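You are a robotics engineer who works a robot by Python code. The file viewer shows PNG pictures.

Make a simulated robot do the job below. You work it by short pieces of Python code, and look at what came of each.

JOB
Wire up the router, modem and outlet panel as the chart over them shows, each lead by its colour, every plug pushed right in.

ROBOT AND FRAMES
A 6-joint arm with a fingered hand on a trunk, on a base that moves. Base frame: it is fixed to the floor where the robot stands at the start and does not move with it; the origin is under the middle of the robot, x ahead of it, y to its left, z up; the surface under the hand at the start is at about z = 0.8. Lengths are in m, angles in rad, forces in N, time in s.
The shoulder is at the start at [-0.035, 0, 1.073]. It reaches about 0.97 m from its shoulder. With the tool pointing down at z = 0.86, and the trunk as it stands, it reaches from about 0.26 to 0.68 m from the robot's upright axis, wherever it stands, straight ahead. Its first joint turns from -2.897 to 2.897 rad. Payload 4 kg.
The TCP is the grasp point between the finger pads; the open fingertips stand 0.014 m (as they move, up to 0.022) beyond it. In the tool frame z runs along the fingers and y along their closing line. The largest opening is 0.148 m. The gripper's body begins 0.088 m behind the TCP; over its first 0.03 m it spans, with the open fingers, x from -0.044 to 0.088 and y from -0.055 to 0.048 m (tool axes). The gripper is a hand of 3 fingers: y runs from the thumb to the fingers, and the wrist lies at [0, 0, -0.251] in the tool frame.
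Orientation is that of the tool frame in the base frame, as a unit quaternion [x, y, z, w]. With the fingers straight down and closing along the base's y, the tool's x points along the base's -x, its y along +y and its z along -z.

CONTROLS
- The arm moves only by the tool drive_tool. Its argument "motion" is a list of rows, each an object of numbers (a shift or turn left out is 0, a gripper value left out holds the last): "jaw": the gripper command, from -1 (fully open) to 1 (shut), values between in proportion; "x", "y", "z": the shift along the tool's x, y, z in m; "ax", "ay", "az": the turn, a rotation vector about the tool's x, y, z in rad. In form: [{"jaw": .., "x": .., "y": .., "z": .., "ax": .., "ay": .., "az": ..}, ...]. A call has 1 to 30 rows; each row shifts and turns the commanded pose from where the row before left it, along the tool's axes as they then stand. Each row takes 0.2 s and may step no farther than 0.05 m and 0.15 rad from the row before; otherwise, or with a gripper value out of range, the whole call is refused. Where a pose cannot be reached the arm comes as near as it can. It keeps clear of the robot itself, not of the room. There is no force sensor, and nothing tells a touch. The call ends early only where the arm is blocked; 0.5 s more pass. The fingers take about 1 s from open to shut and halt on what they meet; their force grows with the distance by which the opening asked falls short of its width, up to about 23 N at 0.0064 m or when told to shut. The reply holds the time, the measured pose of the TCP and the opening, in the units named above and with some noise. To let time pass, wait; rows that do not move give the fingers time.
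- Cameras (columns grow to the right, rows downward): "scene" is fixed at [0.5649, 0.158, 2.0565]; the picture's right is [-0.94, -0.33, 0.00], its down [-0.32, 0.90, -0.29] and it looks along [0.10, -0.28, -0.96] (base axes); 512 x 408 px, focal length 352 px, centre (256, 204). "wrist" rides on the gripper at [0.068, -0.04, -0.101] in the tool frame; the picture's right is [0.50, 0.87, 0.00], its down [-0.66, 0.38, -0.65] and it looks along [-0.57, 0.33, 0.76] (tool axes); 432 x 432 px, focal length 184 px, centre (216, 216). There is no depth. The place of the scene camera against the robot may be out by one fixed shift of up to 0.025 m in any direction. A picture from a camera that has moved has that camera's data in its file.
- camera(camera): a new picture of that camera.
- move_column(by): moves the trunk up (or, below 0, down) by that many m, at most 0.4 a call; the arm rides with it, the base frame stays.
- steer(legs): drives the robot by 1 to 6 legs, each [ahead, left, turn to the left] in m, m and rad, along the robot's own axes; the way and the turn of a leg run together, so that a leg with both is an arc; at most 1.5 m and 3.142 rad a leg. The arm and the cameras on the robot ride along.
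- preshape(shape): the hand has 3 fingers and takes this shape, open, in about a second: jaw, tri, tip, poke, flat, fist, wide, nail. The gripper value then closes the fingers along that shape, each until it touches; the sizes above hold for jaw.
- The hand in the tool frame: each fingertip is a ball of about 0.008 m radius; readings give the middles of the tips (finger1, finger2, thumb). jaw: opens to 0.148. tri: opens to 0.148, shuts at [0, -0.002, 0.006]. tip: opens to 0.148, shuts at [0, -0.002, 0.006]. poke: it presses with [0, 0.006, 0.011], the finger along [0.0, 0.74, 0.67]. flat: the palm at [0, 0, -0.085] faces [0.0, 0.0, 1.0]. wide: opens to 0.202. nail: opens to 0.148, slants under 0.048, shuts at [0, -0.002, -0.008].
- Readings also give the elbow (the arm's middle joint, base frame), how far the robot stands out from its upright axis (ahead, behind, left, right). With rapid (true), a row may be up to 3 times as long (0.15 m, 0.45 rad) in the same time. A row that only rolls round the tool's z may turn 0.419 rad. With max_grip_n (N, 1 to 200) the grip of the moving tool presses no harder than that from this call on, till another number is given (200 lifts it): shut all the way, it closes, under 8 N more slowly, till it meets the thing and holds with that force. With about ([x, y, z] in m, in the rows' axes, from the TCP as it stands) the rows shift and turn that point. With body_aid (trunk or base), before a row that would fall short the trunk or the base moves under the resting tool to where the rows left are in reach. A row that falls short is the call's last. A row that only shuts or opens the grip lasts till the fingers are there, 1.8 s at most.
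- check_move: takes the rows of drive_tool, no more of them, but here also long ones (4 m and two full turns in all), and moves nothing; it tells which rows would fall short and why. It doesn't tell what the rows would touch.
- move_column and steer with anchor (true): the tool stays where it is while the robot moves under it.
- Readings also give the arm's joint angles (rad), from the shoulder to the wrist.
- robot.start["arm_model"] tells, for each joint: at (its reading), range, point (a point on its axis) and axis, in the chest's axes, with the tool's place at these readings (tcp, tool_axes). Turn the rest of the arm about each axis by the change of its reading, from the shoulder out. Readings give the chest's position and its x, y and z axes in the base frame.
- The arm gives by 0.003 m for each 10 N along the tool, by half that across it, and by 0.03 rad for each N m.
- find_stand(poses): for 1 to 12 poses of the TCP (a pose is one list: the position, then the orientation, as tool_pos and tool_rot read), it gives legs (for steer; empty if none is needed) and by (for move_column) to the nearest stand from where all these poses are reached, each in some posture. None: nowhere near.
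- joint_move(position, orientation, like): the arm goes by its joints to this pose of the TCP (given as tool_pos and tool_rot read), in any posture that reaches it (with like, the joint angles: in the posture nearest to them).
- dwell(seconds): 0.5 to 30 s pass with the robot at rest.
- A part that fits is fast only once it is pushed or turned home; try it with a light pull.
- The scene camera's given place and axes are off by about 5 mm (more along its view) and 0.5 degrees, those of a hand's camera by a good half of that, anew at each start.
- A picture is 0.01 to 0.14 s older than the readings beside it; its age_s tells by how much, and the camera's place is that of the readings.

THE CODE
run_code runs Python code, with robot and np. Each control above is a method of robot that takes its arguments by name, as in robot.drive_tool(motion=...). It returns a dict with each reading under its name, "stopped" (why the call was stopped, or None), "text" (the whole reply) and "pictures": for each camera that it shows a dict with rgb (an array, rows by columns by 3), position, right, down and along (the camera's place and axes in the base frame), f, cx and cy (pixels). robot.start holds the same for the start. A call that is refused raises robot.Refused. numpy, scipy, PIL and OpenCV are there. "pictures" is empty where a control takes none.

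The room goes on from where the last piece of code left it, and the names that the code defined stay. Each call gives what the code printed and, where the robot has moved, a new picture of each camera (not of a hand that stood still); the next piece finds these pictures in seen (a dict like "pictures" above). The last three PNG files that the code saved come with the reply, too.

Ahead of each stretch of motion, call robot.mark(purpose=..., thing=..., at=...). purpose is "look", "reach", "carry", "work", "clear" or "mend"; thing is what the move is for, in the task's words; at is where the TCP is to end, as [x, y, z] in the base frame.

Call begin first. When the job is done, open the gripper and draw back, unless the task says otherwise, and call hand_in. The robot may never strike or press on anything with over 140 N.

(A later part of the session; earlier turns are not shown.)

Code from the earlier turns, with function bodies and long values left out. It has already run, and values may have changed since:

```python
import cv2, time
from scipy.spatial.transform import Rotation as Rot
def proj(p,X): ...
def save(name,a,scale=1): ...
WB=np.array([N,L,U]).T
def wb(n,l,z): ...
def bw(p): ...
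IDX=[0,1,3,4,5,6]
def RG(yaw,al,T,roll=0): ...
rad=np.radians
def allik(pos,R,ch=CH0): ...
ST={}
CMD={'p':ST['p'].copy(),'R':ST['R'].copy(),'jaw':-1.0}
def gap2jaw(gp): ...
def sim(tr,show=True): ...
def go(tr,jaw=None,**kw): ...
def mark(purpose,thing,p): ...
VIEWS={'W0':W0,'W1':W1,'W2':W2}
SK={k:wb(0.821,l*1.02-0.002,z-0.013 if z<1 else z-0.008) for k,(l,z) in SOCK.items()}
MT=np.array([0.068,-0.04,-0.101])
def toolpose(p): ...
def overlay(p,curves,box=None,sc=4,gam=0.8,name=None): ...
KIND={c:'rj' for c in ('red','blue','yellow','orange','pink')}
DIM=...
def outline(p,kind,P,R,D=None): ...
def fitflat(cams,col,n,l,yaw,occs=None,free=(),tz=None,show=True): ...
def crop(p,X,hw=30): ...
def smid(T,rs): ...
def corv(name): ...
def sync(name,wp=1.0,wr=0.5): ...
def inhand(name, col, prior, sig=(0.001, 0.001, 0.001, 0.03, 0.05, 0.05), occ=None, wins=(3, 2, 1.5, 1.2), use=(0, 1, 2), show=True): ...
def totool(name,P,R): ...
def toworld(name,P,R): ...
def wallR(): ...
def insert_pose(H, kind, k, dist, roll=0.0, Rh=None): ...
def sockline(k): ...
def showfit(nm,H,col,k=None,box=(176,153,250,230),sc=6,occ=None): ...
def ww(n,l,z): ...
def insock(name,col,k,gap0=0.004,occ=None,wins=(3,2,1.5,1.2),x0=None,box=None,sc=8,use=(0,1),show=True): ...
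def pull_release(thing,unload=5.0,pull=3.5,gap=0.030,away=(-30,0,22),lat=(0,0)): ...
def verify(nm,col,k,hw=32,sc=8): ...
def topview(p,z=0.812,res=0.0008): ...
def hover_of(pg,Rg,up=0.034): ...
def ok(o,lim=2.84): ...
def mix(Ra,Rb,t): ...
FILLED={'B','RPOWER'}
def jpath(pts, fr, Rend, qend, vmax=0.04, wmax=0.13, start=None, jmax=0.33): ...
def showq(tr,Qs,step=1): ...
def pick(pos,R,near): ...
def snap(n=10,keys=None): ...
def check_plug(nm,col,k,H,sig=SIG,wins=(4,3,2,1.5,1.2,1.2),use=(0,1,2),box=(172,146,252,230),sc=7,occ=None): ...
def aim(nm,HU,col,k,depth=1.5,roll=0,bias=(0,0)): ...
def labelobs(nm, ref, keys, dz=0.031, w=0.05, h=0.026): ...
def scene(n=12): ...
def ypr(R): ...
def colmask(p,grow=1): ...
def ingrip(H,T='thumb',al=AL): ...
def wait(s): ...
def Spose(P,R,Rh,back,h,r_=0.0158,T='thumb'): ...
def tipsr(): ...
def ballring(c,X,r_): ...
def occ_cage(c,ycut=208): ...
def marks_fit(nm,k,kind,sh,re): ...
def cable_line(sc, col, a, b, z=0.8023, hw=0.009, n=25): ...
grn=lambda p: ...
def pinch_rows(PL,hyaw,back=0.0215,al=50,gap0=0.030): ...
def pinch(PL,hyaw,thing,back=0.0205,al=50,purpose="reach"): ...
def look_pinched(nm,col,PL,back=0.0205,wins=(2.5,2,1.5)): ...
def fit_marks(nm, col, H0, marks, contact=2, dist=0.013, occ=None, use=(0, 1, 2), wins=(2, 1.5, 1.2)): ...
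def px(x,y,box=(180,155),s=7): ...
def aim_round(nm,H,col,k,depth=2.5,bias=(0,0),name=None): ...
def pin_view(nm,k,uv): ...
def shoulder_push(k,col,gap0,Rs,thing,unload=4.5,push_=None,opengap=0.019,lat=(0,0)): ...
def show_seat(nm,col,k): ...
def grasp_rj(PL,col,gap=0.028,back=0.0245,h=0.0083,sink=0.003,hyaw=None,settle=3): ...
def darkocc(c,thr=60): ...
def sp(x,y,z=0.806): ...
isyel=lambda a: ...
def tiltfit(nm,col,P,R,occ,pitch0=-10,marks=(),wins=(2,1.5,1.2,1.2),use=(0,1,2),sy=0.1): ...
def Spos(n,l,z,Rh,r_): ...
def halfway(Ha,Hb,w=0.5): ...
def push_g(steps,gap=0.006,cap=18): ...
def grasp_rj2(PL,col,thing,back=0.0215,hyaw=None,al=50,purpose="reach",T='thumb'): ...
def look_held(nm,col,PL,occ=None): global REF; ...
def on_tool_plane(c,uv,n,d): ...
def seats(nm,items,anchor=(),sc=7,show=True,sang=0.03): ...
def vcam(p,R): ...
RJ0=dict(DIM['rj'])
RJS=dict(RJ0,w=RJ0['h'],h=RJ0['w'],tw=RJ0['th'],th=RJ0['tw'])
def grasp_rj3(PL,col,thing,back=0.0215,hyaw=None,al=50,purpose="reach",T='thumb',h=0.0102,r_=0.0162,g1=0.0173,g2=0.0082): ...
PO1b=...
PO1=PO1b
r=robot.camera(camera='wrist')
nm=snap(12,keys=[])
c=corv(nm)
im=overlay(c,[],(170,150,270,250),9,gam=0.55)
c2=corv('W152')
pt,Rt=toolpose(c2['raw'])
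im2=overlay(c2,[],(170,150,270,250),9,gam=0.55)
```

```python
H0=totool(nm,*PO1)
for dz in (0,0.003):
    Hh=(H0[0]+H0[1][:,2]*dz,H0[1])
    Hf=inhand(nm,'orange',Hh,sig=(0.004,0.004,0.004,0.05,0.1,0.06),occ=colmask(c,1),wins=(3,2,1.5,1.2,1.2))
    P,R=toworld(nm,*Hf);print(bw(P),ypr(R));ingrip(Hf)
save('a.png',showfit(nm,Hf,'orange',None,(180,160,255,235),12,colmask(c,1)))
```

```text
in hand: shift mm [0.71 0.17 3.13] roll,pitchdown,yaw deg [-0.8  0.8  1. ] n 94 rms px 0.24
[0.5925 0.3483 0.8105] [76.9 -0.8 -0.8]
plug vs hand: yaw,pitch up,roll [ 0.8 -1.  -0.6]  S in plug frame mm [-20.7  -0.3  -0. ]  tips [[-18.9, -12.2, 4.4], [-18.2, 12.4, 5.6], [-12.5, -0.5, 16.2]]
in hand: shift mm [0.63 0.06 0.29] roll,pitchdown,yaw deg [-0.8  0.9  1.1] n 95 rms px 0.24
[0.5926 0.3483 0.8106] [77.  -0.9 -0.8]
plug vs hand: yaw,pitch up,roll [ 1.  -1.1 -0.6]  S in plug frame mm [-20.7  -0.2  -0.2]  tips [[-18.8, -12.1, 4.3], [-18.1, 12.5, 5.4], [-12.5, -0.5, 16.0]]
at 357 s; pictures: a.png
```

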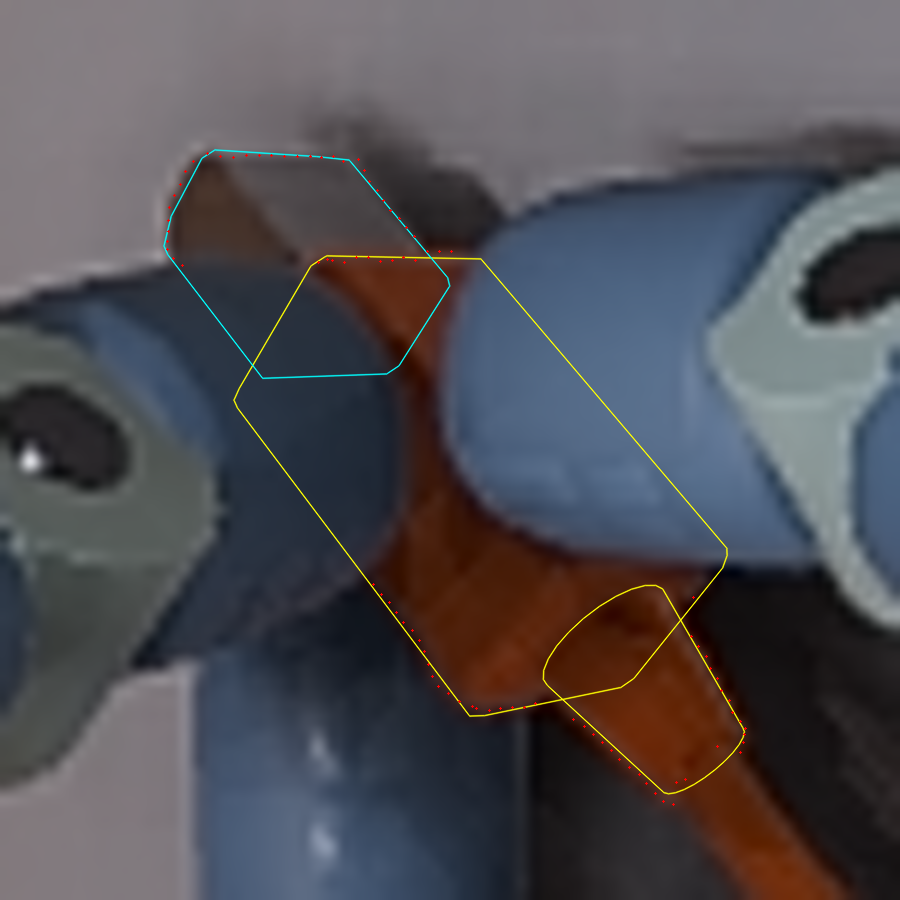

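```python
HO=Hf;REF=dict(flat=Hf,free=Hf,dP=np.zeros(3),dR=np.eye(3))
pe,Re=insert_pose(HO,'rj','STUDY',0.017,rad(-90))
qe=pick(pe,Re,ST['q']);qe=[q for q in allik(pe,Re,ST['ch']) if q[5]>0][0];print(qe.round(2))
sync(nm,1.0)
p0=CMD['p']
pts=[p0+ww(-6,0,22),wb(0.555,0.31,0.885),wb(0.515,0.245,0.94),wb(0.545,0.15,1.01),wb(0.65,0.07,1.06),pe+ww(-35,4,2),pe]
tr,Qs=jpath(pts,[0.0,0.08,0.25,0.52,0.85,0.99,1.0],Re,qe)
showq(tr,Qs);o=sim(tr,False);print(ok(o),len(tr))
for (p,R) in tr[::2]: print('plug dir',bw((R@HO[1])[:,0]).round(2),'cam',bw(p+R@MT).round(2))
```

```text
[-0.26  0.59  0.    1.76 -2.14  1.24 -2.1 ]
sync mm [0.0529 2.0944 0.6477] deg [ 0.12 -0.22  0.12]
[-0.17  0.65  1.91 -1.53 -0.75 -2.61] [0.583 0.329 0.841] wrist [0.53 0.14 1.  ] z [ 0.19  0.75 -0.64]
[-0.19  0.51  2.01 -1.56 -0.66 -2.59] [0.565 0.318 0.872] wrist [0.51 0.14 1.05] z [ 0.22  0.69 -0.69]
[-0.22  0.37  2.12 -1.6  -0.53 -2.56] [0.544 0.3   0.898] wrist [0.48 0.15 1.09] z [ 0.27  0.6  -0.75]
[-0.23  0.25  2.22 -1.64 -0.41 -2.52] [0.524 0.274 0.918] wrist [0.44 0.15 1.12] z [ 0.32  0.51 -0.8 ]
[-0.25  0.14  2.29 -1.67 -0.28 -2.49] [0.515 0.249 0.937] wrist [0.42 0.15 1.14] z [ 0.38  0.41 -0.82]
[-0.27  0.07  2.32 -1.71 -0.15 -2.46] [0.519 0.227 0.955] wrist [0.4  0.15 1.16] z [ 0.46  0.32 -0.83]
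[-0.28  0.01  2.34 -1.75 -0.03 -2.43] [0.526 0.205 0.972] wrist [0.39 0.15 1.18] z [ 0.54  0.22 -0.81]
[-0.3  -0.03  2.36 -1.79  0.1  -2.39] [0.533 0.182 0.989] wrist [0.38 0.15 1.19] z [ 0.61  0.13 -0.79]
[-0.32 -0.05  2.38 -1.83  0.23 -2.36] [0.542 0.159 1.004] wrist [0.37 0.15 1.19] z [ 0.67  0.03 -0.75]
[-0.33 -0.06  2.38 -1.87  0.36 -2.33] [0.551 0.138 1.017] wrist [0.37 0.16 1.19] z [ 0.72 -0.07 -0.69]
[-0.35 -0.03  2.36 -1.91  0.5  -2.29] [0.568 0.121 1.03 ] wrist [0.38 0.16 1.19] z [ 0.76 -0.17 -0.63]
[-0.35  0.02  2.33 -1.95  0.63 -2.26] [0.589 0.105 1.041] wrist [0.39 0.17 1.18] z [ 0.79 -0.26 -0.55]
[-0.35  0.09  2.28 -1.99  0.76 -2.22] [0.612 0.09  1.05 ] wrist [0.41 0.18 1.17] z [ 0.82 -0.35 -0.46]
[-0.34  0.17  2.22 -2.03  0.89 -2.19] [0.638 0.076 1.058] wrist [0.43 0.18 1.15] z [ 0.83 -0.43 -0.37]
[-0.33  0.27  2.14 -2.07  1.01 -2.16] [0.665 0.062 1.062] wrist [0.46 0.19 1.13] z [ 0.83 -0.5  -0.26]
[-0.3   0.37  2.05 -2.1   1.13 -2.13] [0.692 0.05  1.066] wrist [0.49 0.19 1.1 ] z [ 0.82 -0.55 -0.16]
[-0.28  0.48  1.92 -2.13  1.22 -2.1 ] [0.727 0.04  1.067] wrist [0.53 0.19 1.08] z [ 0.8  -0.6  -0.05]
[-0.26  0.56  1.81 -2.14  1.24 -2.1 ] [0.753 0.036 1.066] wrist [0.56 0.19 1.07] z [ 0.79 -0.62 -0.01]
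[-0.26  0.59  1.76 -2.14  1.24 -2.1 ] [0.765 0.035 1.065] wrist [0.57 0.19 1.06] z [ 0.78 -0.62  0.01]
True 19
plug dir [ 0.22  0.97 -0.01] cam [0.63 0.26 0.94]
plug dir [ 0.26  0.95 -0.18] cam [0.59 0.25 1.01]
plug dir [ 0.36  0.87 -0.34] cam [0.54 0.22 1.06]
plug dir [ 0.5   0.76 -0.42] cam [0.53 0.2  1.1 ]
plug dir [ 0.64  0.62 -0.45] cam [0.53 0.17 1.13]
plug dir [ 0.77  0.47 -0.43] cam [0.54 0.16 1.15]
plug dir [ 0.88  0.31 -0.37] cam [0.57 0.15 1.16]
plug dir [ 0.96  0.16 -0.25] cam [0.62 0.14 1.15]
plug dir [ 1.    0.04 -0.07] cam [0.67 0.13 1.14]
plug dir [ 1.    0.01 -0.  ] cam [0.71 0.13 1.13]
at 357 s; pictures: none, as the robot has not moved
```

```python
mark("carry","orange lead's first plug to outlet STUDY",pe)
go(tr,max_grip_n=8);tipsr();print((ST['tips']*1000).round(1).tolist())
nm=snap(12);Hn,HU=check_plug(nm,'orange','STUDY',HO,sig=(0.002,0.0015,0.002,0.07,0.1,0.1));ingrip(HU)
```

```text
t 361.5 at [0.7634 0.0335 1.0651] err mm [-1.4475 -1.9889 -0.3802] rot err deg [0.01 0.21 0.06] gap 0.0172 q [-0.255  0.583  1.766 -2.14   1.239 -2.098]
gap 0.0172 r [12.3 13.   9.5] z [4.5 4.2 2. ]
[[11.8, 3.4, 4.5], [-12.8, 2.5, 4.2], [-0.1, -9.5, 2.0]]
W165 sockets ['HALL', 'STUDY']
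in hand: shift mm [0.82 0.03 0.88] roll,pitchdown,yaw deg [ 1.1 -2.5 -2.4] n 92 rms px 0.18
W165 tip-socket mm (in,left,up) [-17.49   0.23   1.34] yaw,pitch up,roll deg [  2.7   2.1 -87.6]
plug vs hand: yaw,pitch up,roll [-1.4  1.4  0.4]  S in plug frame mm [-21.5  -0.3  -1. ]  tips [[-19.0, -12.1, 3.6], [-19.2, 12.6, 4.3], [-12.6, 0.1, 14.8]]
at 363 s; pictures: scene, wrist, a.png
```

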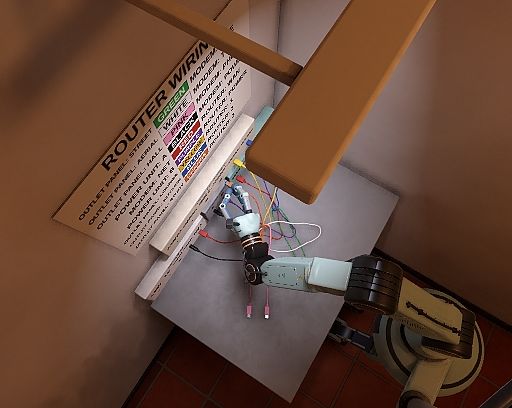

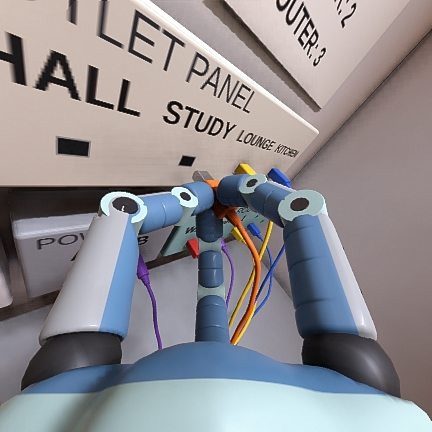

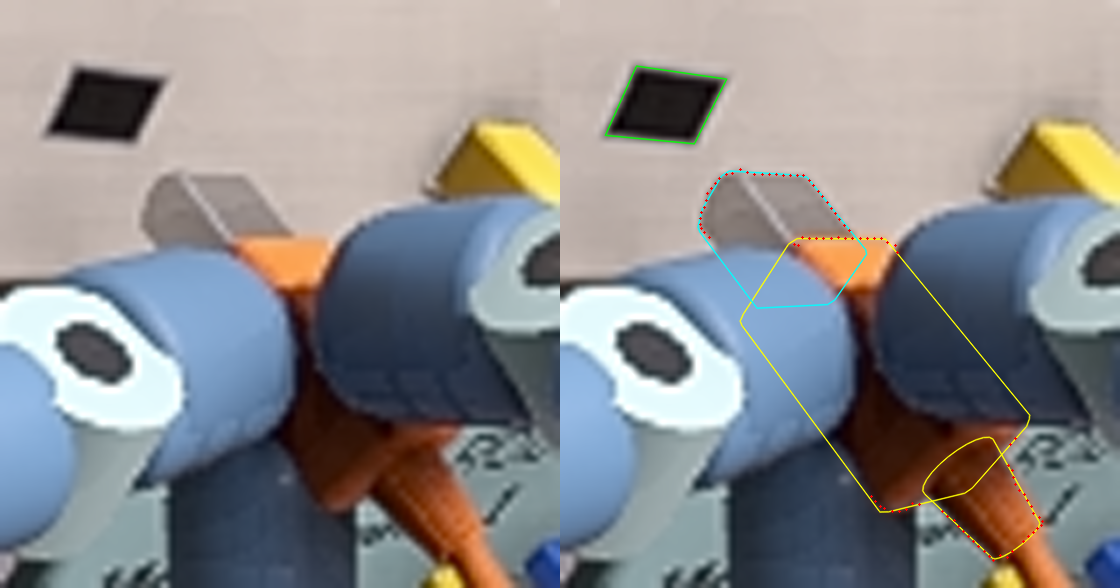

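```python
DIM['rj']=RJ0
c=corv(nm);W_=wallR()
x,P_,R_,im=insock(nm,'yellow','LOUNGE',gap0=0.001,use=(0,),sc=10)
box=(225,155,295,195)
save('b.png',np.vstack([overlay(c,[],box,16,gam=0.8),overlay(c,outline(c,'rj',SK['LOUNGE'],W_)[:1]+outline(c,'rj',SK['KITCHEN'],W_)[:1]+[(sockline('LOUNGE'),(0,255,0)),(sockline('KITCHEN'),(0,255,0))],box,16,gam=0.8)]))
DIM['rj']=RJS
```

```text
W165 LOUNGE gap mm 0.4 +- 0.45 yaw,pitch up [-1.5  0.4] [3.4 1.8] off [ 0.06 -0.16] n 34 rms 0.19
at 363 s; pictures: b.png
```

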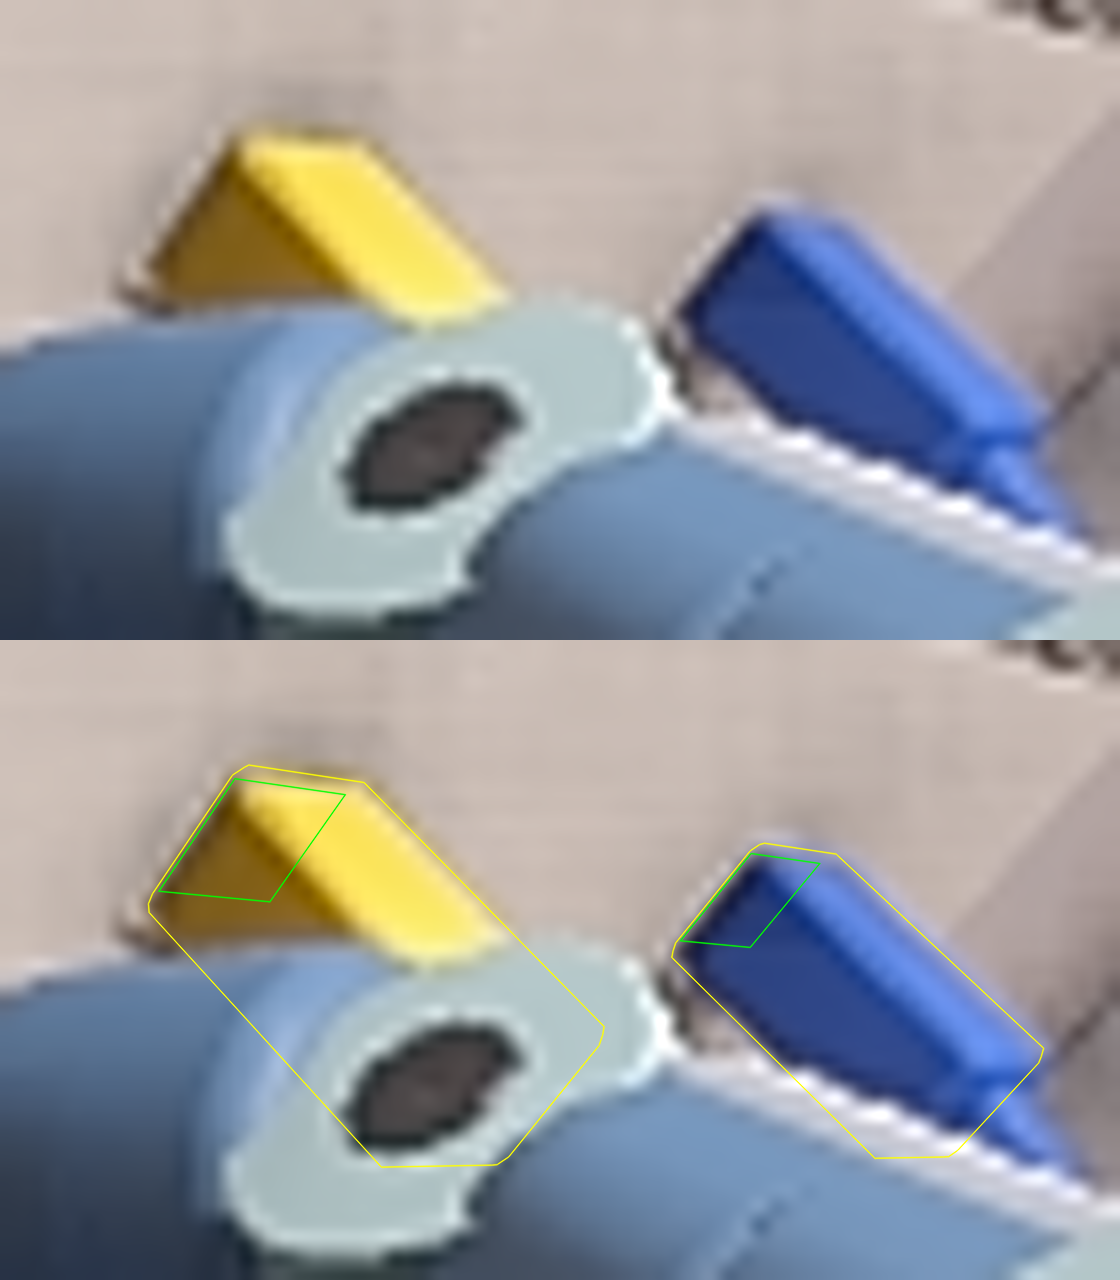

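```python
aim(nm,HU,'orange','STUDY',depth=2,roll=rad(-90))
nm=snap(10);Hn3,HU3=check_plug(nm,'orange','STUDY',Hn,box=(180,155,235,210),sc=11);tipsr()
```

```text
sync mm [-1.2665 -2.2307  0.143 ] deg [0.05 0.24 0.16]
t 363.5 at [0.7847 0.0364 1.0656] err mm [1.2502 1.6316 0.2321] rot err deg [-0.07 -0.04 -0.02] gap 0.0172 q [-0.264  0.634  1.646 -2.063  1.223 -2.218]
W166 sockets ['HALL']
in hand: shift mm [-0.39  0.24 -0.29] roll,pitchdown,yaw deg [ 1.2  0.2 -0.9] n 99 rms px 0.28
W166 tip-socket mm (in,left,up) [2.43 0.06 0.01] yaw,pitch up,roll deg [ -0.3   1.1 -88.3]
gap 0.0172 r [12.4 13.   9.5] z [2.6 4.2 2. ]
at 364 s; pictures: scene, wrist, a.png
```

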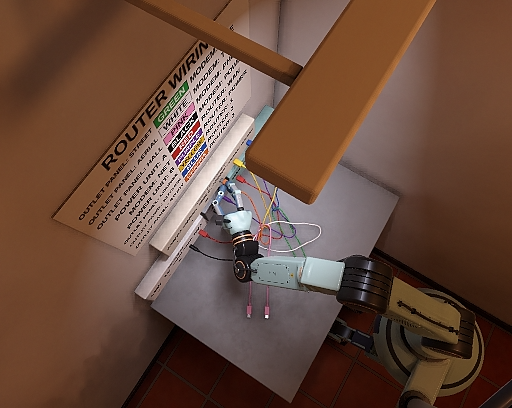

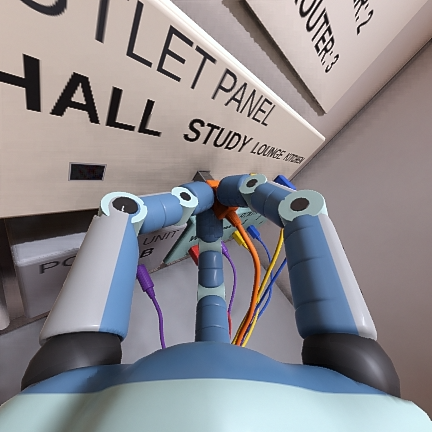

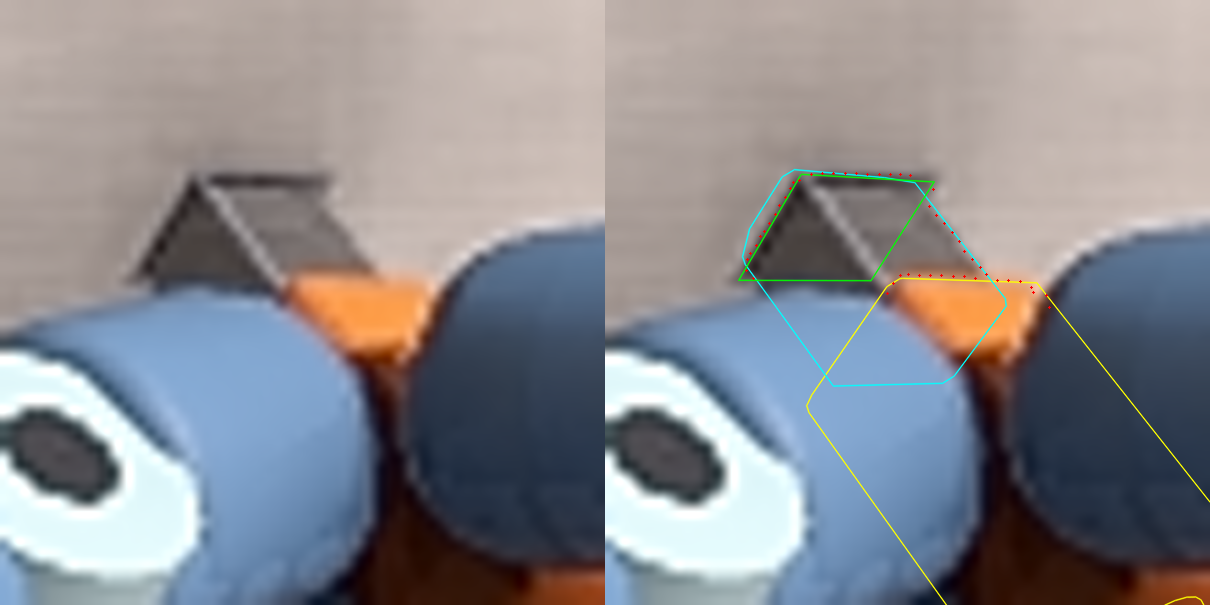

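```python
push_g([(0.5,0.1,0),(3,0.3,0),(8,0.5,0),(12.5,0.6,0),(16,0.6,0)])
nm=snap(10);tipsr()
c=corv(nm);pt,Rt=toolpose(c['raw']);print([((pt+Rt@np.array(t)-SK['STUDY'])@wallR()*1000).round(1) for t in ST['tips']]);sync(nm,0,0)
DIM['rj']=RJ0
x,P_,R_,im=insock(nm,'orange','STUDY',gap0=0.001,use=(0,1),sc=10)
bx=(180,155,255,230);save('a.png',np.hstack([overlay(c,[],bx,9,gam=0.7),overlay(c,outline(c,'rj',SK['STUDY'],wallR()),bx,9,gam=0.7)]))
```

```text
t 365.0 at [0.7939 0.0393 1.0658] err mm [-5.5653  3.8244  0.4321] rot err deg [-0.11 -0.2  -0.38] gap 0.0177 q [-0.264  0.661  1.588 -2.051  1.211 -2.25 ]
W167 sockets ['HALL']
gap 0.0177 r [11.2 12.5  4.2] z [ 3.2  3.1 -1. ]
[array([-19.8,   7.4,  11.1]), array([-20. ,   7.8, -11.6]), array([-17.9,  16. ,   0.6])]
sync mm [-4.1749  2.5503  0.1916] deg [-0.08 -0.2  -0.3 ]
W167 STUDY gap mm 2.56 +- 0.31 yaw,pitch up [-2.8  2.7] [2.  1.5] off [0.05 0.07] n 64 rms 0.25
at 365 s; pictures: scene, wrist, a.png
```

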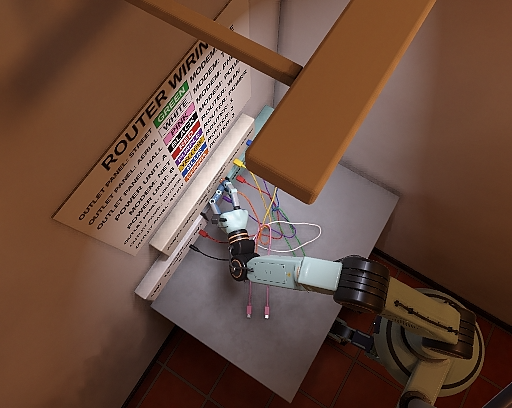

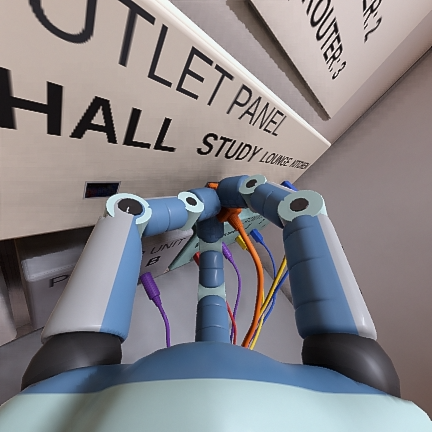

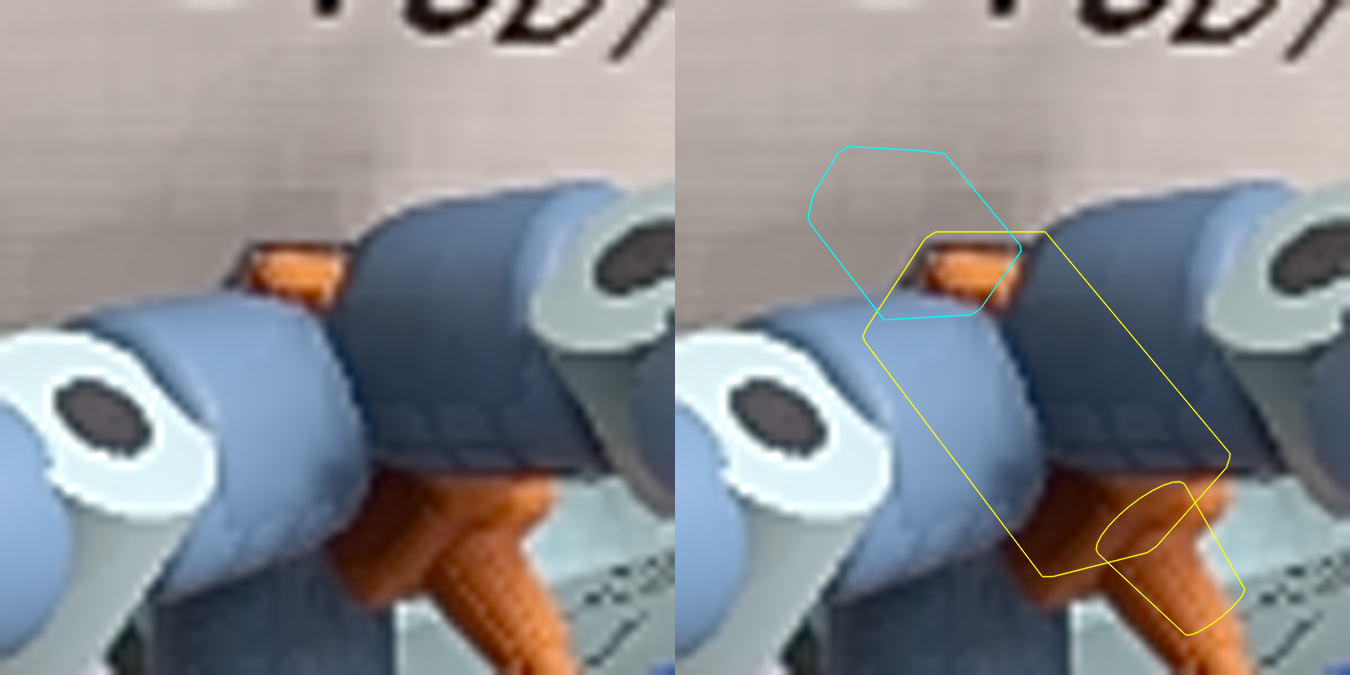

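```python
push_g([(2,0.3,0),(4,0.4,0)])
nm=snap(10);tipsr()
c=corv(nm);pt,Rt=toolpose(c['raw']);print([((pt+Rt@np.array(t)-SK['STUDY'])@wallR()*1000).round(1) for t in ST['tips']]);sync(nm,0,0)
x,P_,R_,im=insock(nm,'orange','STUDY',gap0=0.001,use=(0,1),sc=10)
bx=(180,155,255,230);save('a.png',np.hstack([overlay(c,[],bx,9,gam=0.7),overlay(c,outline(c,'rj',SK['STUDY'],wallR()),bx,9,gam=0.7)]))
```

```text
t 366.1 at [0.7978 0.0398 1.0651] err mm [-5.5736  3.8949 -0.2679] rot err deg [-0.05 -0.3  -0.28] gap 0.0177 q [-0.264  0.667  1.576 -2.047  1.208 -2.255]
W168 sockets ['HALL']
gap 0.0177 r [11.9 12.8  2.2] z [ 3.   2.9 -2.1]
[array([-19.7,   6.8,  11.6]), array([-19.4,   7.6, -11.2]), array([-18.8,  15.6,   1.7])]
sync mm [-6.866   2.5433  0.6571] deg [-0.07 -0.29 -0.36]
W168 STUDY gap mm 3.01 +- 0.29 yaw,pitch up [-3.4  1.6] [1.9 1.4] off [0.02 0.13] n 60 rms 0.21
at 366 s; pictures: scene, wrist, a.png
```

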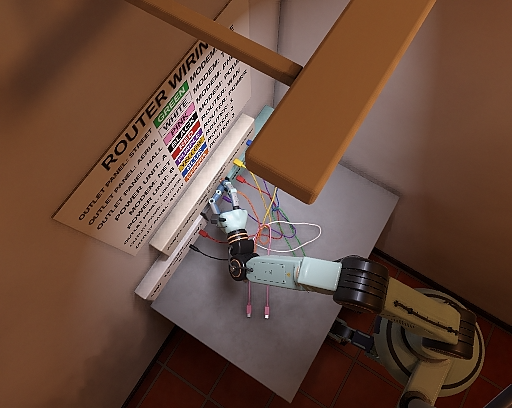

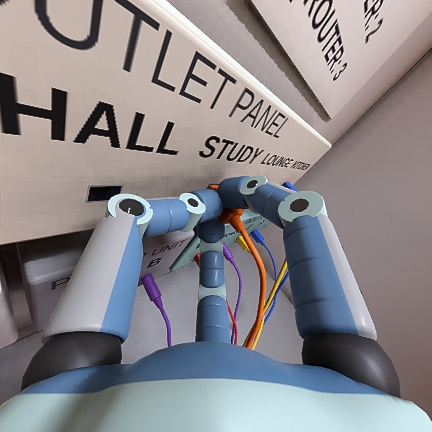

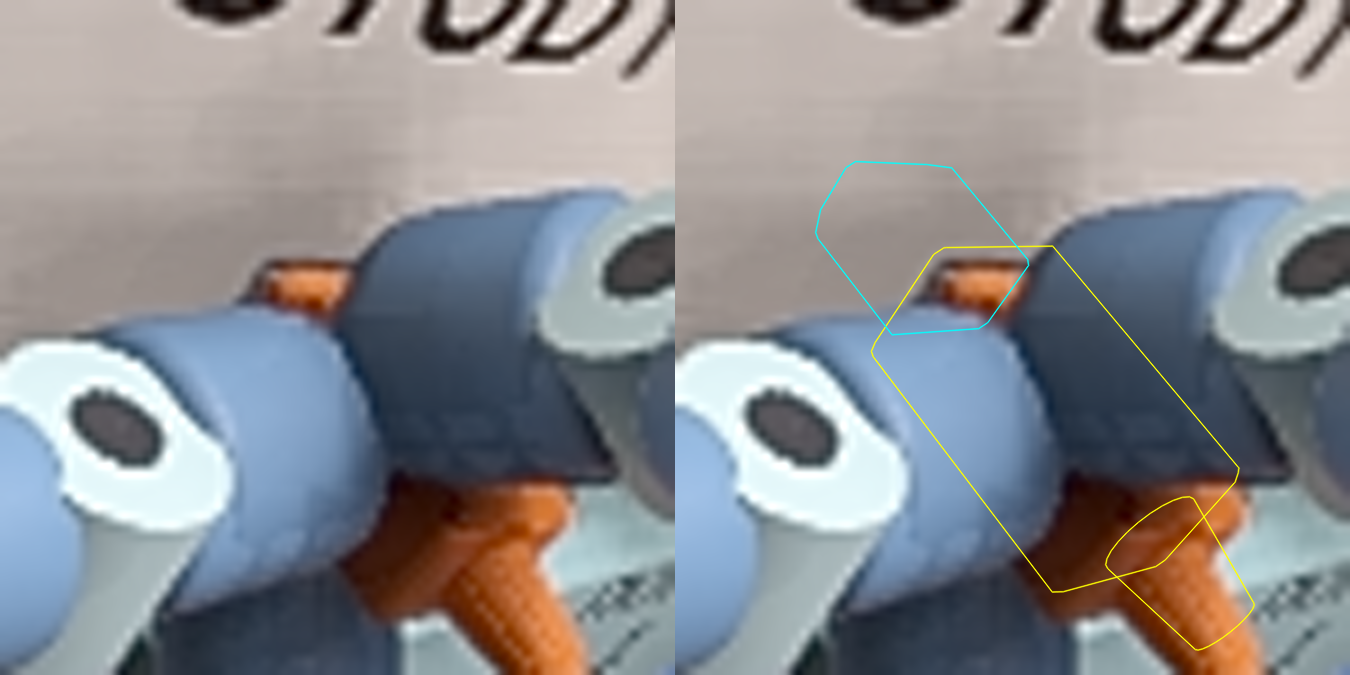

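```python
W_=wallR();Rs=W_@Rot.from_rotvec([rad(-90),0,0]).as_matrix()@WB.T@RG(0,rad(63),'thumb')
pS=lambda n,l,r_=0.0162:SK['STUDY']+ww(n,l,0)-Rs@smid('thumb',r_)
print(np.degrees(bw(Rot.from_matrix(Rs@CMD['R'].T).as_rotvec())),bw(pS(-24.5,1)-CMD['p'])*1000)
p0,R0=CMD['p'].copy(),CMD['R'].copy();p1=p0+ww(-8,0.5,0)
tr=[(p1,R0),(p1,R0),(0.5*(p1+pS(-24.5,1)),mix(R0,Rs,0.5)),(pS(-24.5,1),Rs),(pS(-24.5,1),Rs),(pS(-24.5,0),Rs),(pS(-24.5,-1),Rs)]
if ok(sim(tr)):
    mark("mend","orange plug in STUDY",pS(-20,0))
    go(tr,jaw=[None,gap2jaw(0.0175),None,None,None,gap2jaw(0.0082),None],max_grip_n=8);tipsr()
    nm=snap(10)
    c=corv(nm);pt,Rt=toolpose(c['raw']);print([((pt+Rt@np.array(t)-SK['STUDY'])@wallR()*1000).round(1) for t in ST['tips']]);sync(nm,0,0)
    x,P_,R_,im=insock(nm,'orange','STUDY',gap0=0.002,use=(0,1),sc=10)
    bx=(180,155,255,230);save('a.png',np.hstack([overlay(c,[],bx,9,gam=0.7),overlay(c,outline(c,'rj',SK['STUDY'],wallR()),bx,9,gam=0.7)]))
```

```text
[ 0.6004 -1.3595 14.3598] [-14.177    0.695   -0.2446]
[[-0.26  0.66  1.59 -2.06  1.2  -2.25  0.    0.8   0.04  1.07  0.61  0.2   1.07]
 [-0.26  0.66  1.59 -2.06  1.2  -2.25  0.    0.8   0.04  1.07  0.61  0.2   1.07]
 [-0.22  0.61  1.71 -2.22  1.15 -2.12  0.    0.79  0.04  1.07  0.58  0.18  1.07]
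 [-0.18  0.57  1.8  -2.41  1.11 -1.99  0.    0.79  0.04  1.07  0.56  0.15  1.07]
 [-0.18  0.57  1.8  -2.41  1.11 -1.99  0.    0.79  0.04  1.07  0.56  0.15  1.07]
 [-0.18  0.57  1.8  -2.41  1.11 -1.99  0.    0.79  0.04  1.07  0.56  0.15  1.07]
 [-0.17  0.57  1.8  -2.41  1.11 -1.98  0.    0.79  0.03  1.07  0.56  0.15  1.07]]
t 368.0 at [0.7903 0.0366 1.0642] err mm [ 1.0265  1.9295 -0.9232] rot err deg [-0.26 -0.13 -0.18] gap 0.0148 q [-0.178  0.565  1.803 -2.414  1.115 -1.986]
gap 0.0148 r [12.4 13.2  6.5] z [4.3 3.4 3. ]
W169 sockets ['HALL']
[array([-21.5,   4.4,  11. ]), array([-22.7,   4. , -13.2]), array([-18. ,  14.1,  -0.3])]
sync mm [ 2.3604  0.8942 -0.7976] deg [-0.21 -0.09 -0.13]
W169 STUDY gap mm 2.56 +- 0.54 yaw,pitch up [-2.2  2.4] [1.7 1.3] off [ 0.01 -0.2 ] n 60 rms 0.29
at 368 s; pictures: scene, wrist, a.png
```

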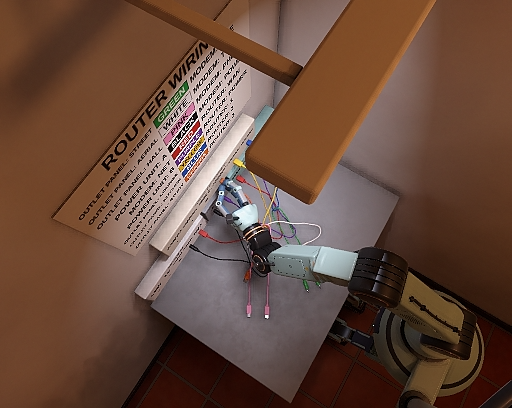

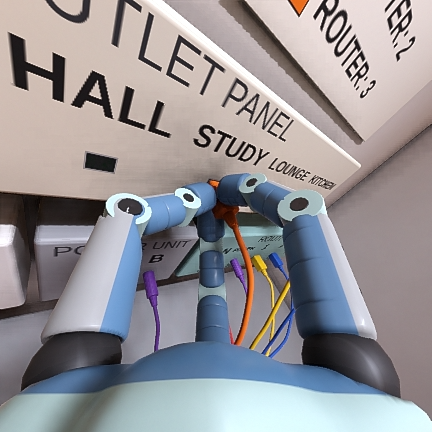

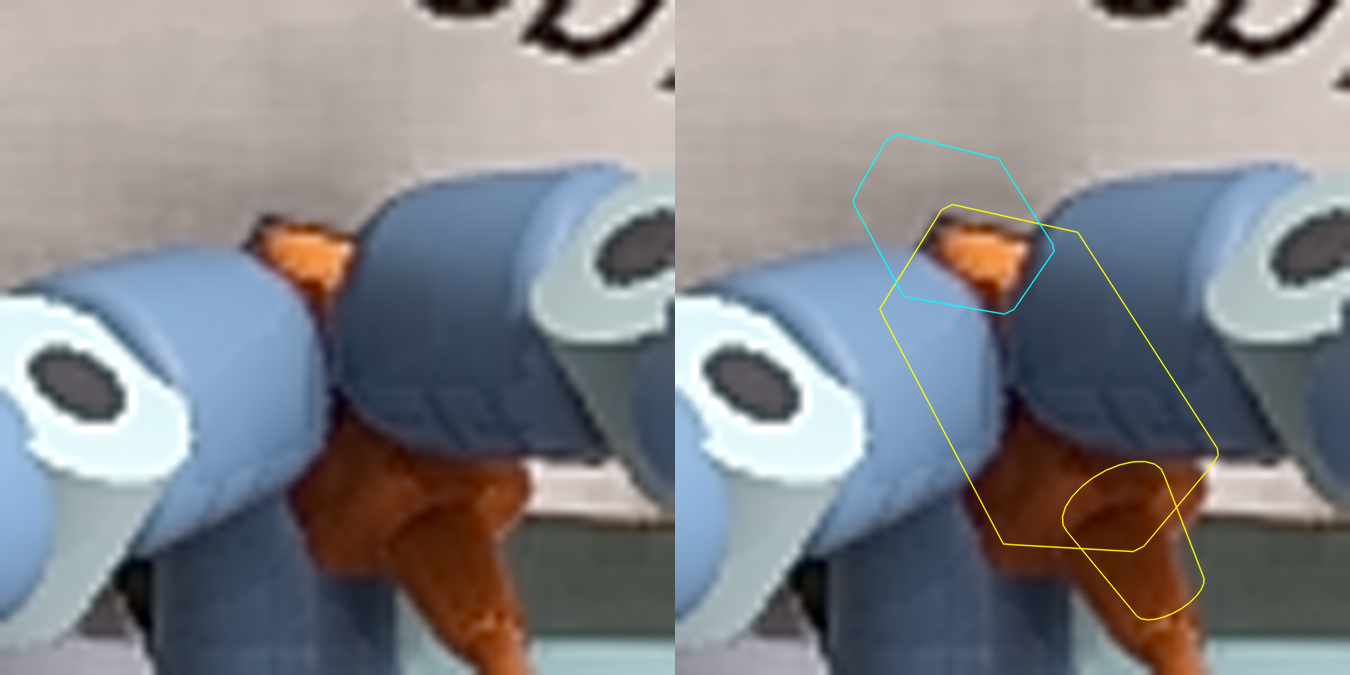

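```python
mark("work","orange plug into STUDY",pS(-20,0))
push_g([(0.5,0,0.3),(3.5,-0.4,0.6),(6.5,-0.8,0.7),(9,-1.0,0.7)])
def seatlook(col,k,gap0=0.001,bx=(180,155,255,230),ref=None,keys=None):
    global nm
    nm=snap(10);tipsr()
    if ref: print(labelobs(nm,ref,keys or [k]))
    c=corv(nm);pt,Rt=toolpose(c['raw']);print([((pt+Rt@np.array(t)-SK[k])@wallR()*1000).round(1) for t in ST['tips']]);sync(nm,0,0)
    x,P_,R_,im=insock(nm,col,k,gap0=gap0,use=(0,1),sc=10)
    save('a.png',np.hstack([overlay(c,[],bx,9,gam=0.7),overlay(c,outline(c,KIND[col],SK[k],wallR()),bx,9,gam=0.7)]))
seatlook('orange','STUDY')
```

```text
t 369.3 at [0.7956 0.0372 1.0659] err mm [-2.7035  3.552   0.0768] rot err deg [-0.26 -0.13 -0.18] gap 0.0144 q [-0.178  0.574  1.782 -2.405  1.105 -1.997]
W170 sockets ['HALL']
gap 0.0144 r [12.  12.3  5.2] z [2.5 3.6 1.2]
[array([-20. ,   5.5,  11.5]), array([-18.5,   6. , -11.4]), array([-16.7,  14.6,   0. ])]
sync mm [-3.2178  2.6958 -0.2839] deg [-0.21 -0.13 -0.17]
W170 STUDY gap mm -0.28 +- 0.46 yaw,pitch up [-0.9  3.2] [1.7 1.3] off [ 0.14 -0.12] n 59 rms 0.26
at 369 s; pictures: scene, wrist, a.png
```

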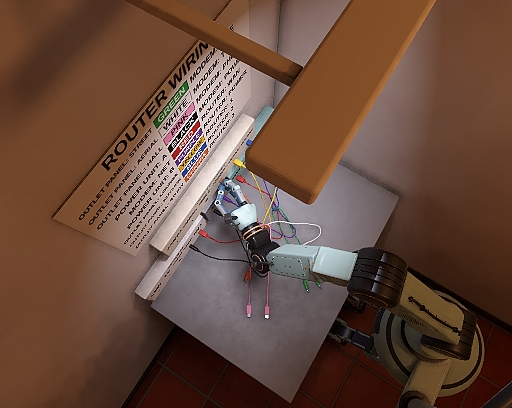

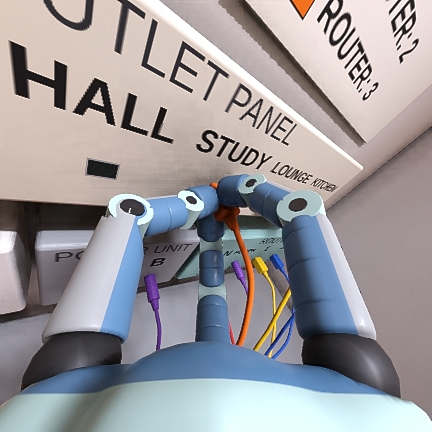

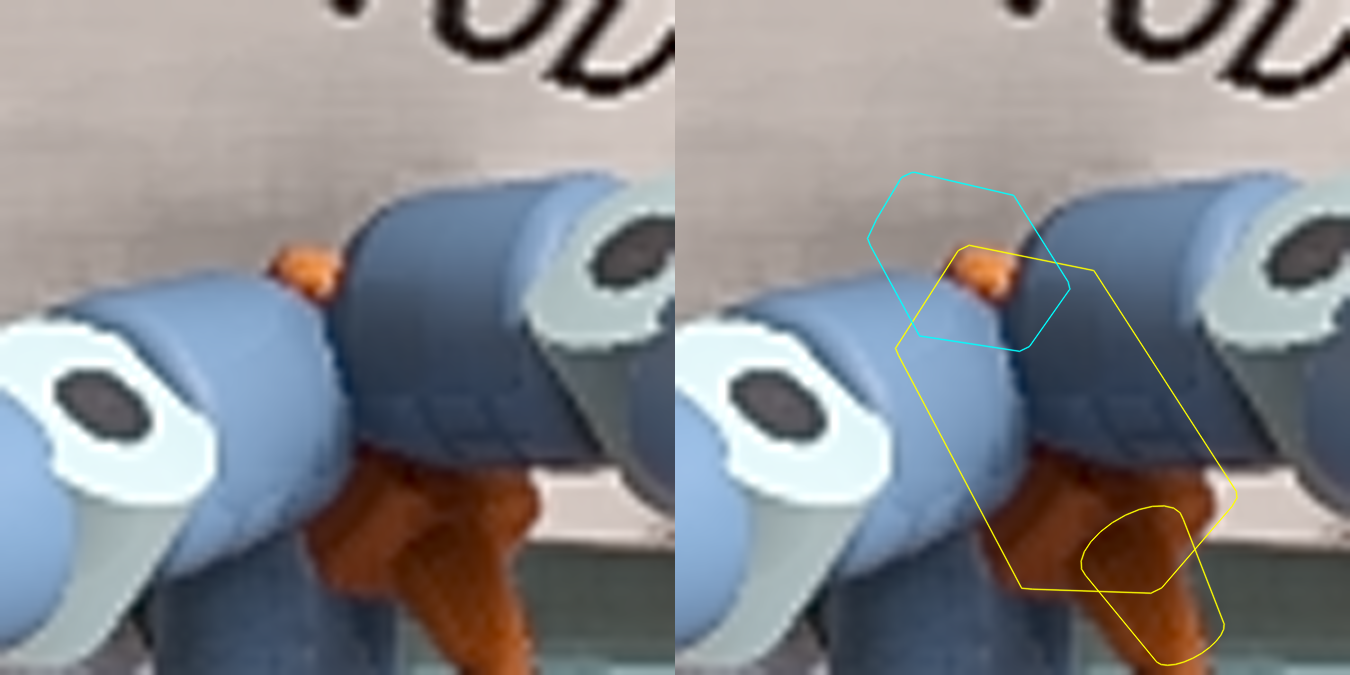

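```python
pull_release("orange plug in STUDY",5.5,3.0,away=(-26,26,0),lat=(1.5,0))
nm=snap(10)
x=seats(nm,[('orange','STUDY'),('yellow','LOUNGE')],show=False)
save('a.png',verify(nm,'orange','STUDY'))
sc=scene(16);save('b.png',topview(sc))
```

```text
t 370.2 at [0.7936 0.0372 1.0642] err mm [ 3.8671  2.087  -1.6232] rot err deg [-0.09 -0.07  0.  ] gap 0.0139 q [-0.178  0.567  1.796 -2.412  1.112 -1.99 ]
t 371.3 at [0.7656 0.0645 1.0657] err mm [ 2.0902  3.5387 -0.1232] rot err deg [-0.26 -0.13  0.18] gap 0.0297 q [-0.241  0.534  1.876 -2.367  1.175 -1.99 ]
W171 sockets ['HALL']
cam [ 0.11  0.05 -0.03  0.8  -0.81 -0.79]
STUDY orange gap 0.83 +- 0.61 yaw,pitch [-2.   0.3] n 58
LOUNGE yellow gap 0.0 +- 4.0 yaw,pitch [0. 0.] n 0
at 371 s; pictures: scene, wrist, a.png, b.png
```

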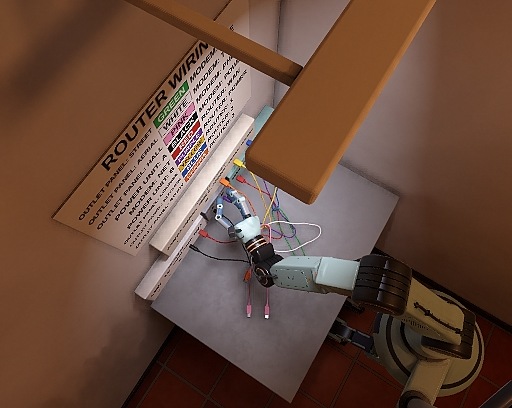

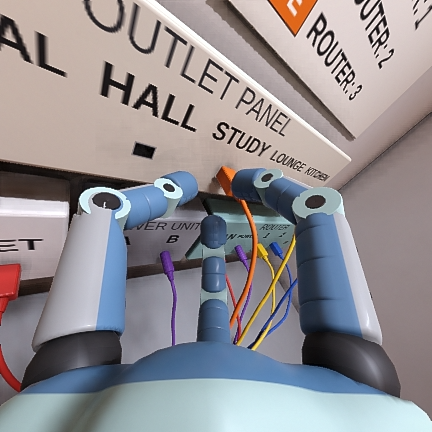

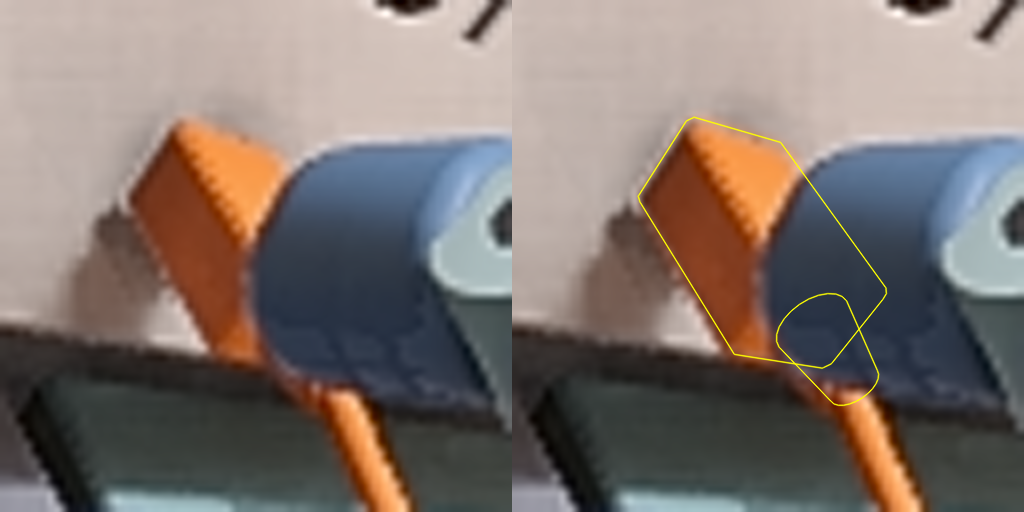

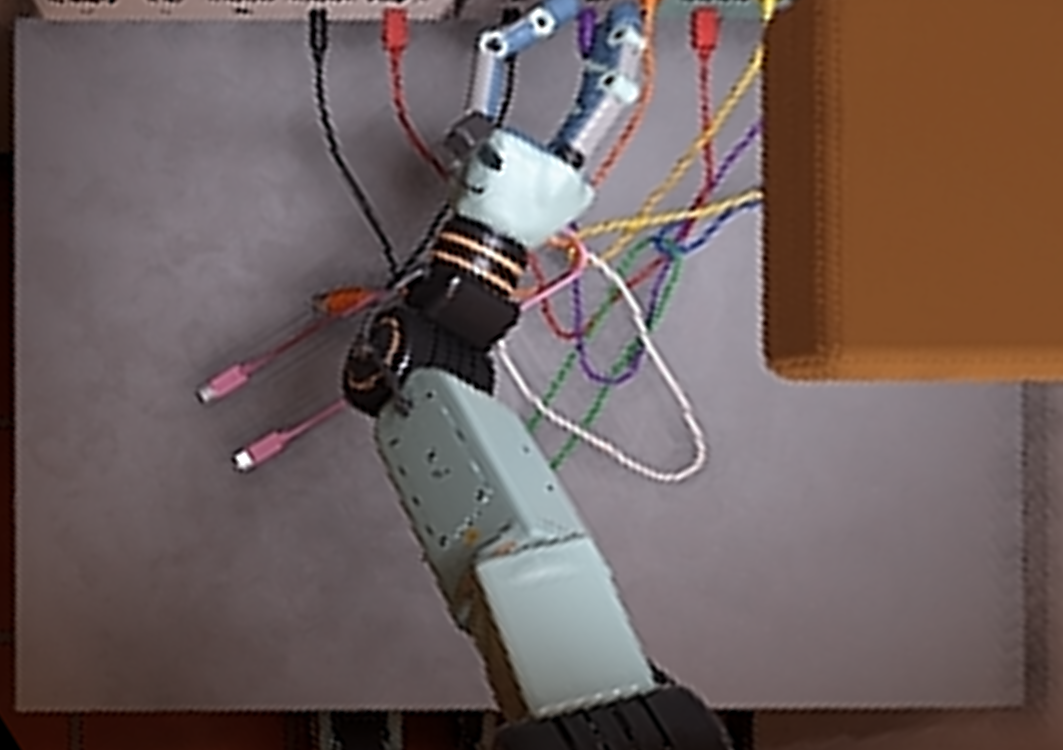

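```python
FILLED.add('STUDY')
PP1=fitflat([sc],'pink',0.538,0.315,rad(120))[:2];PP2=fitflat([sc],'pink',0.484,0.283,rad(120))[:2]
save('a.png',np.hstack([overlay(sc,outline(sc,'rj',*PP),crop(sc,PP[0],20),12) for PP in (PP1,PP2)]))
Rg=RG(rad(ypr(PP1[1])[0]),rad(50),'thumb');pg=Spose(*PP1,Rg,0.0215,0.0103,0.0178);ph=hover_of(pg,Rg,0.030)
qs=allik(ph,Rg,ST['ch']);print([q[IDX].round(2) for q in qs]);qe=[q for q in qs if q[5]<0][0]
sync(nm,1.0)
tr,Qs=jpath([wb(0.70,0.11,1.06),wb(0.60,0.22,0.97),ph+ww(10,-8,25),ph],[0.10,0.55,0.96,1.0],Rg,qe);showq(tr,Qs);print(ok(sim(tr,False)))
```

```text
pink front at [0.5395 0.309  0.8062] yaw 118.8 table 0.8 {'Lb': np.float64(27.0), 'w': np.float64(15.2), 'h': np.float64(12.3)} rms 0.151
pink front at [0.4857 0.2797 0.8062] yaw 116.8 table 0.8 {'Lb': np.float64(27.0), 'w': np.float64(15.2), 'h': np.float64(12.3)} rms 0.181
[array([-0.1 ,  0.83,  1.41,  0.81,  1.28,  0.71]), array([-0.1 ,  0.83,  1.41, -2.33, -1.28, -2.44])]
sync mm [ 1.7043  1.5268 -0.142 ] deg [-0.19 -0.12  0.09]
[-0.26  0.47  1.96 -2.36  1.12 -2.  ] [0.747 0.074 1.065] wrist [0.52 0.18 1.08] z [ 0.91 -0.41 -0.05]
[-0.29  0.36  2.06 -2.36  1.02 -2.02] [0.718 0.095 1.063] wrist [0.48 0.18 1.1 ] z [ 0.93 -0.34 -0.16]
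[-0.31  0.28  2.13 -2.36  0.89 -2.04] [0.694 0.116 1.059] wrist [0.46 0.18 1.12] z [ 0.93 -0.26 -0.26]
[-0.32  0.21  2.18 -2.36  0.75 -2.07] [0.674 0.134 1.051] wrist [0.44 0.18 1.14] z [ 0.91 -0.18 -0.36]
[-0.32  0.16  2.2  -2.36  0.61 -2.09] [0.657 0.15  1.04 ] wrist [0.44 0.18 1.15] z [ 0.88 -0.1  -0.46]
[-0.32  0.13  2.21 -2.36  0.46 -2.12] [0.641 0.165 1.027] wrist [0.43 0.17 1.17] z [ 0.83 -0.03 -0.55]
[-0.3   0.12  2.2  -2.35  0.31 -2.15] [0.628 0.179 1.013] wrist [0.43 0.17 1.17] z [ 0.77  0.05 -0.63]
[-0.28  0.12  2.18 -2.35  0.15 -2.18] [0.617 0.193 0.999] wrist [0.44 0.16 1.18] z [ 0.7   0.12 -0.71]
[-0.26  0.14  2.14 -2.35 -0.   -2.2 ] [0.608 0.206 0.986] wrist [0.45 0.16 1.18] z [ 0.61  0.2  -0.77]
[-0.24  0.17  2.09 -2.35 -0.15 -2.23] [0.601 0.218 0.972] wrist [0.47 0.15 1.18] z [ 0.51  0.27 -0.81]
[-0.21  0.22  2.03 -2.34 -0.31 -2.26] [0.596 0.229 0.959] wrist [0.49 0.14 1.17] z [ 0.41  0.34 -0.85]
[-0.18  0.28  1.96 -2.34 -0.46 -2.29] [0.593 0.239 0.947] wrist [0.52 0.14 1.16] z [ 0.3   0.41 -0.86]
[-0.15  0.35  1.88 -2.34 -0.61 -2.31] [0.59  0.248 0.935] wrist [0.54 0.13 1.15] z [ 0.19  0.47 -0.86]
[-0.13  0.43  1.8  -2.34 -0.76 -2.34] [0.587 0.256 0.923] wrist [0.57 0.12 1.13] z [ 0.08  0.53 -0.85]
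[-0.11  0.51  1.71 -2.34 -0.9  -2.37] [0.585 0.263 0.91 ] wrist [0.59 0.12 1.11] z [-0.04  0.58 -0.81]
[-0.1   0.61  1.61 -2.33 -1.04 -2.39] [0.582 0.271 0.896] wrist [0.62 0.11 1.09] z [-0.15  0.62 -0.77]
[-0.1   0.71  1.51 -2.33 -1.17 -2.42] [0.578 0.28  0.878] wrist [0.64 0.12 1.06] z [-0.26  0.66 -0.71]
[-0.1   0.79  1.44 -2.33 -1.25 -2.43] [0.571 0.286 0.86 ] wrist [0.66 0.12 1.03] z [-0.34  0.67 -0.66]
[-0.1   0.83  1.41 -2.33 -1.28 -2.44] [0.567 0.289 0.851] wrist [0.66 0.12 1.01] z [-0.37  0.67 -0.64]
True
at 371 s; pictures: a.png
```

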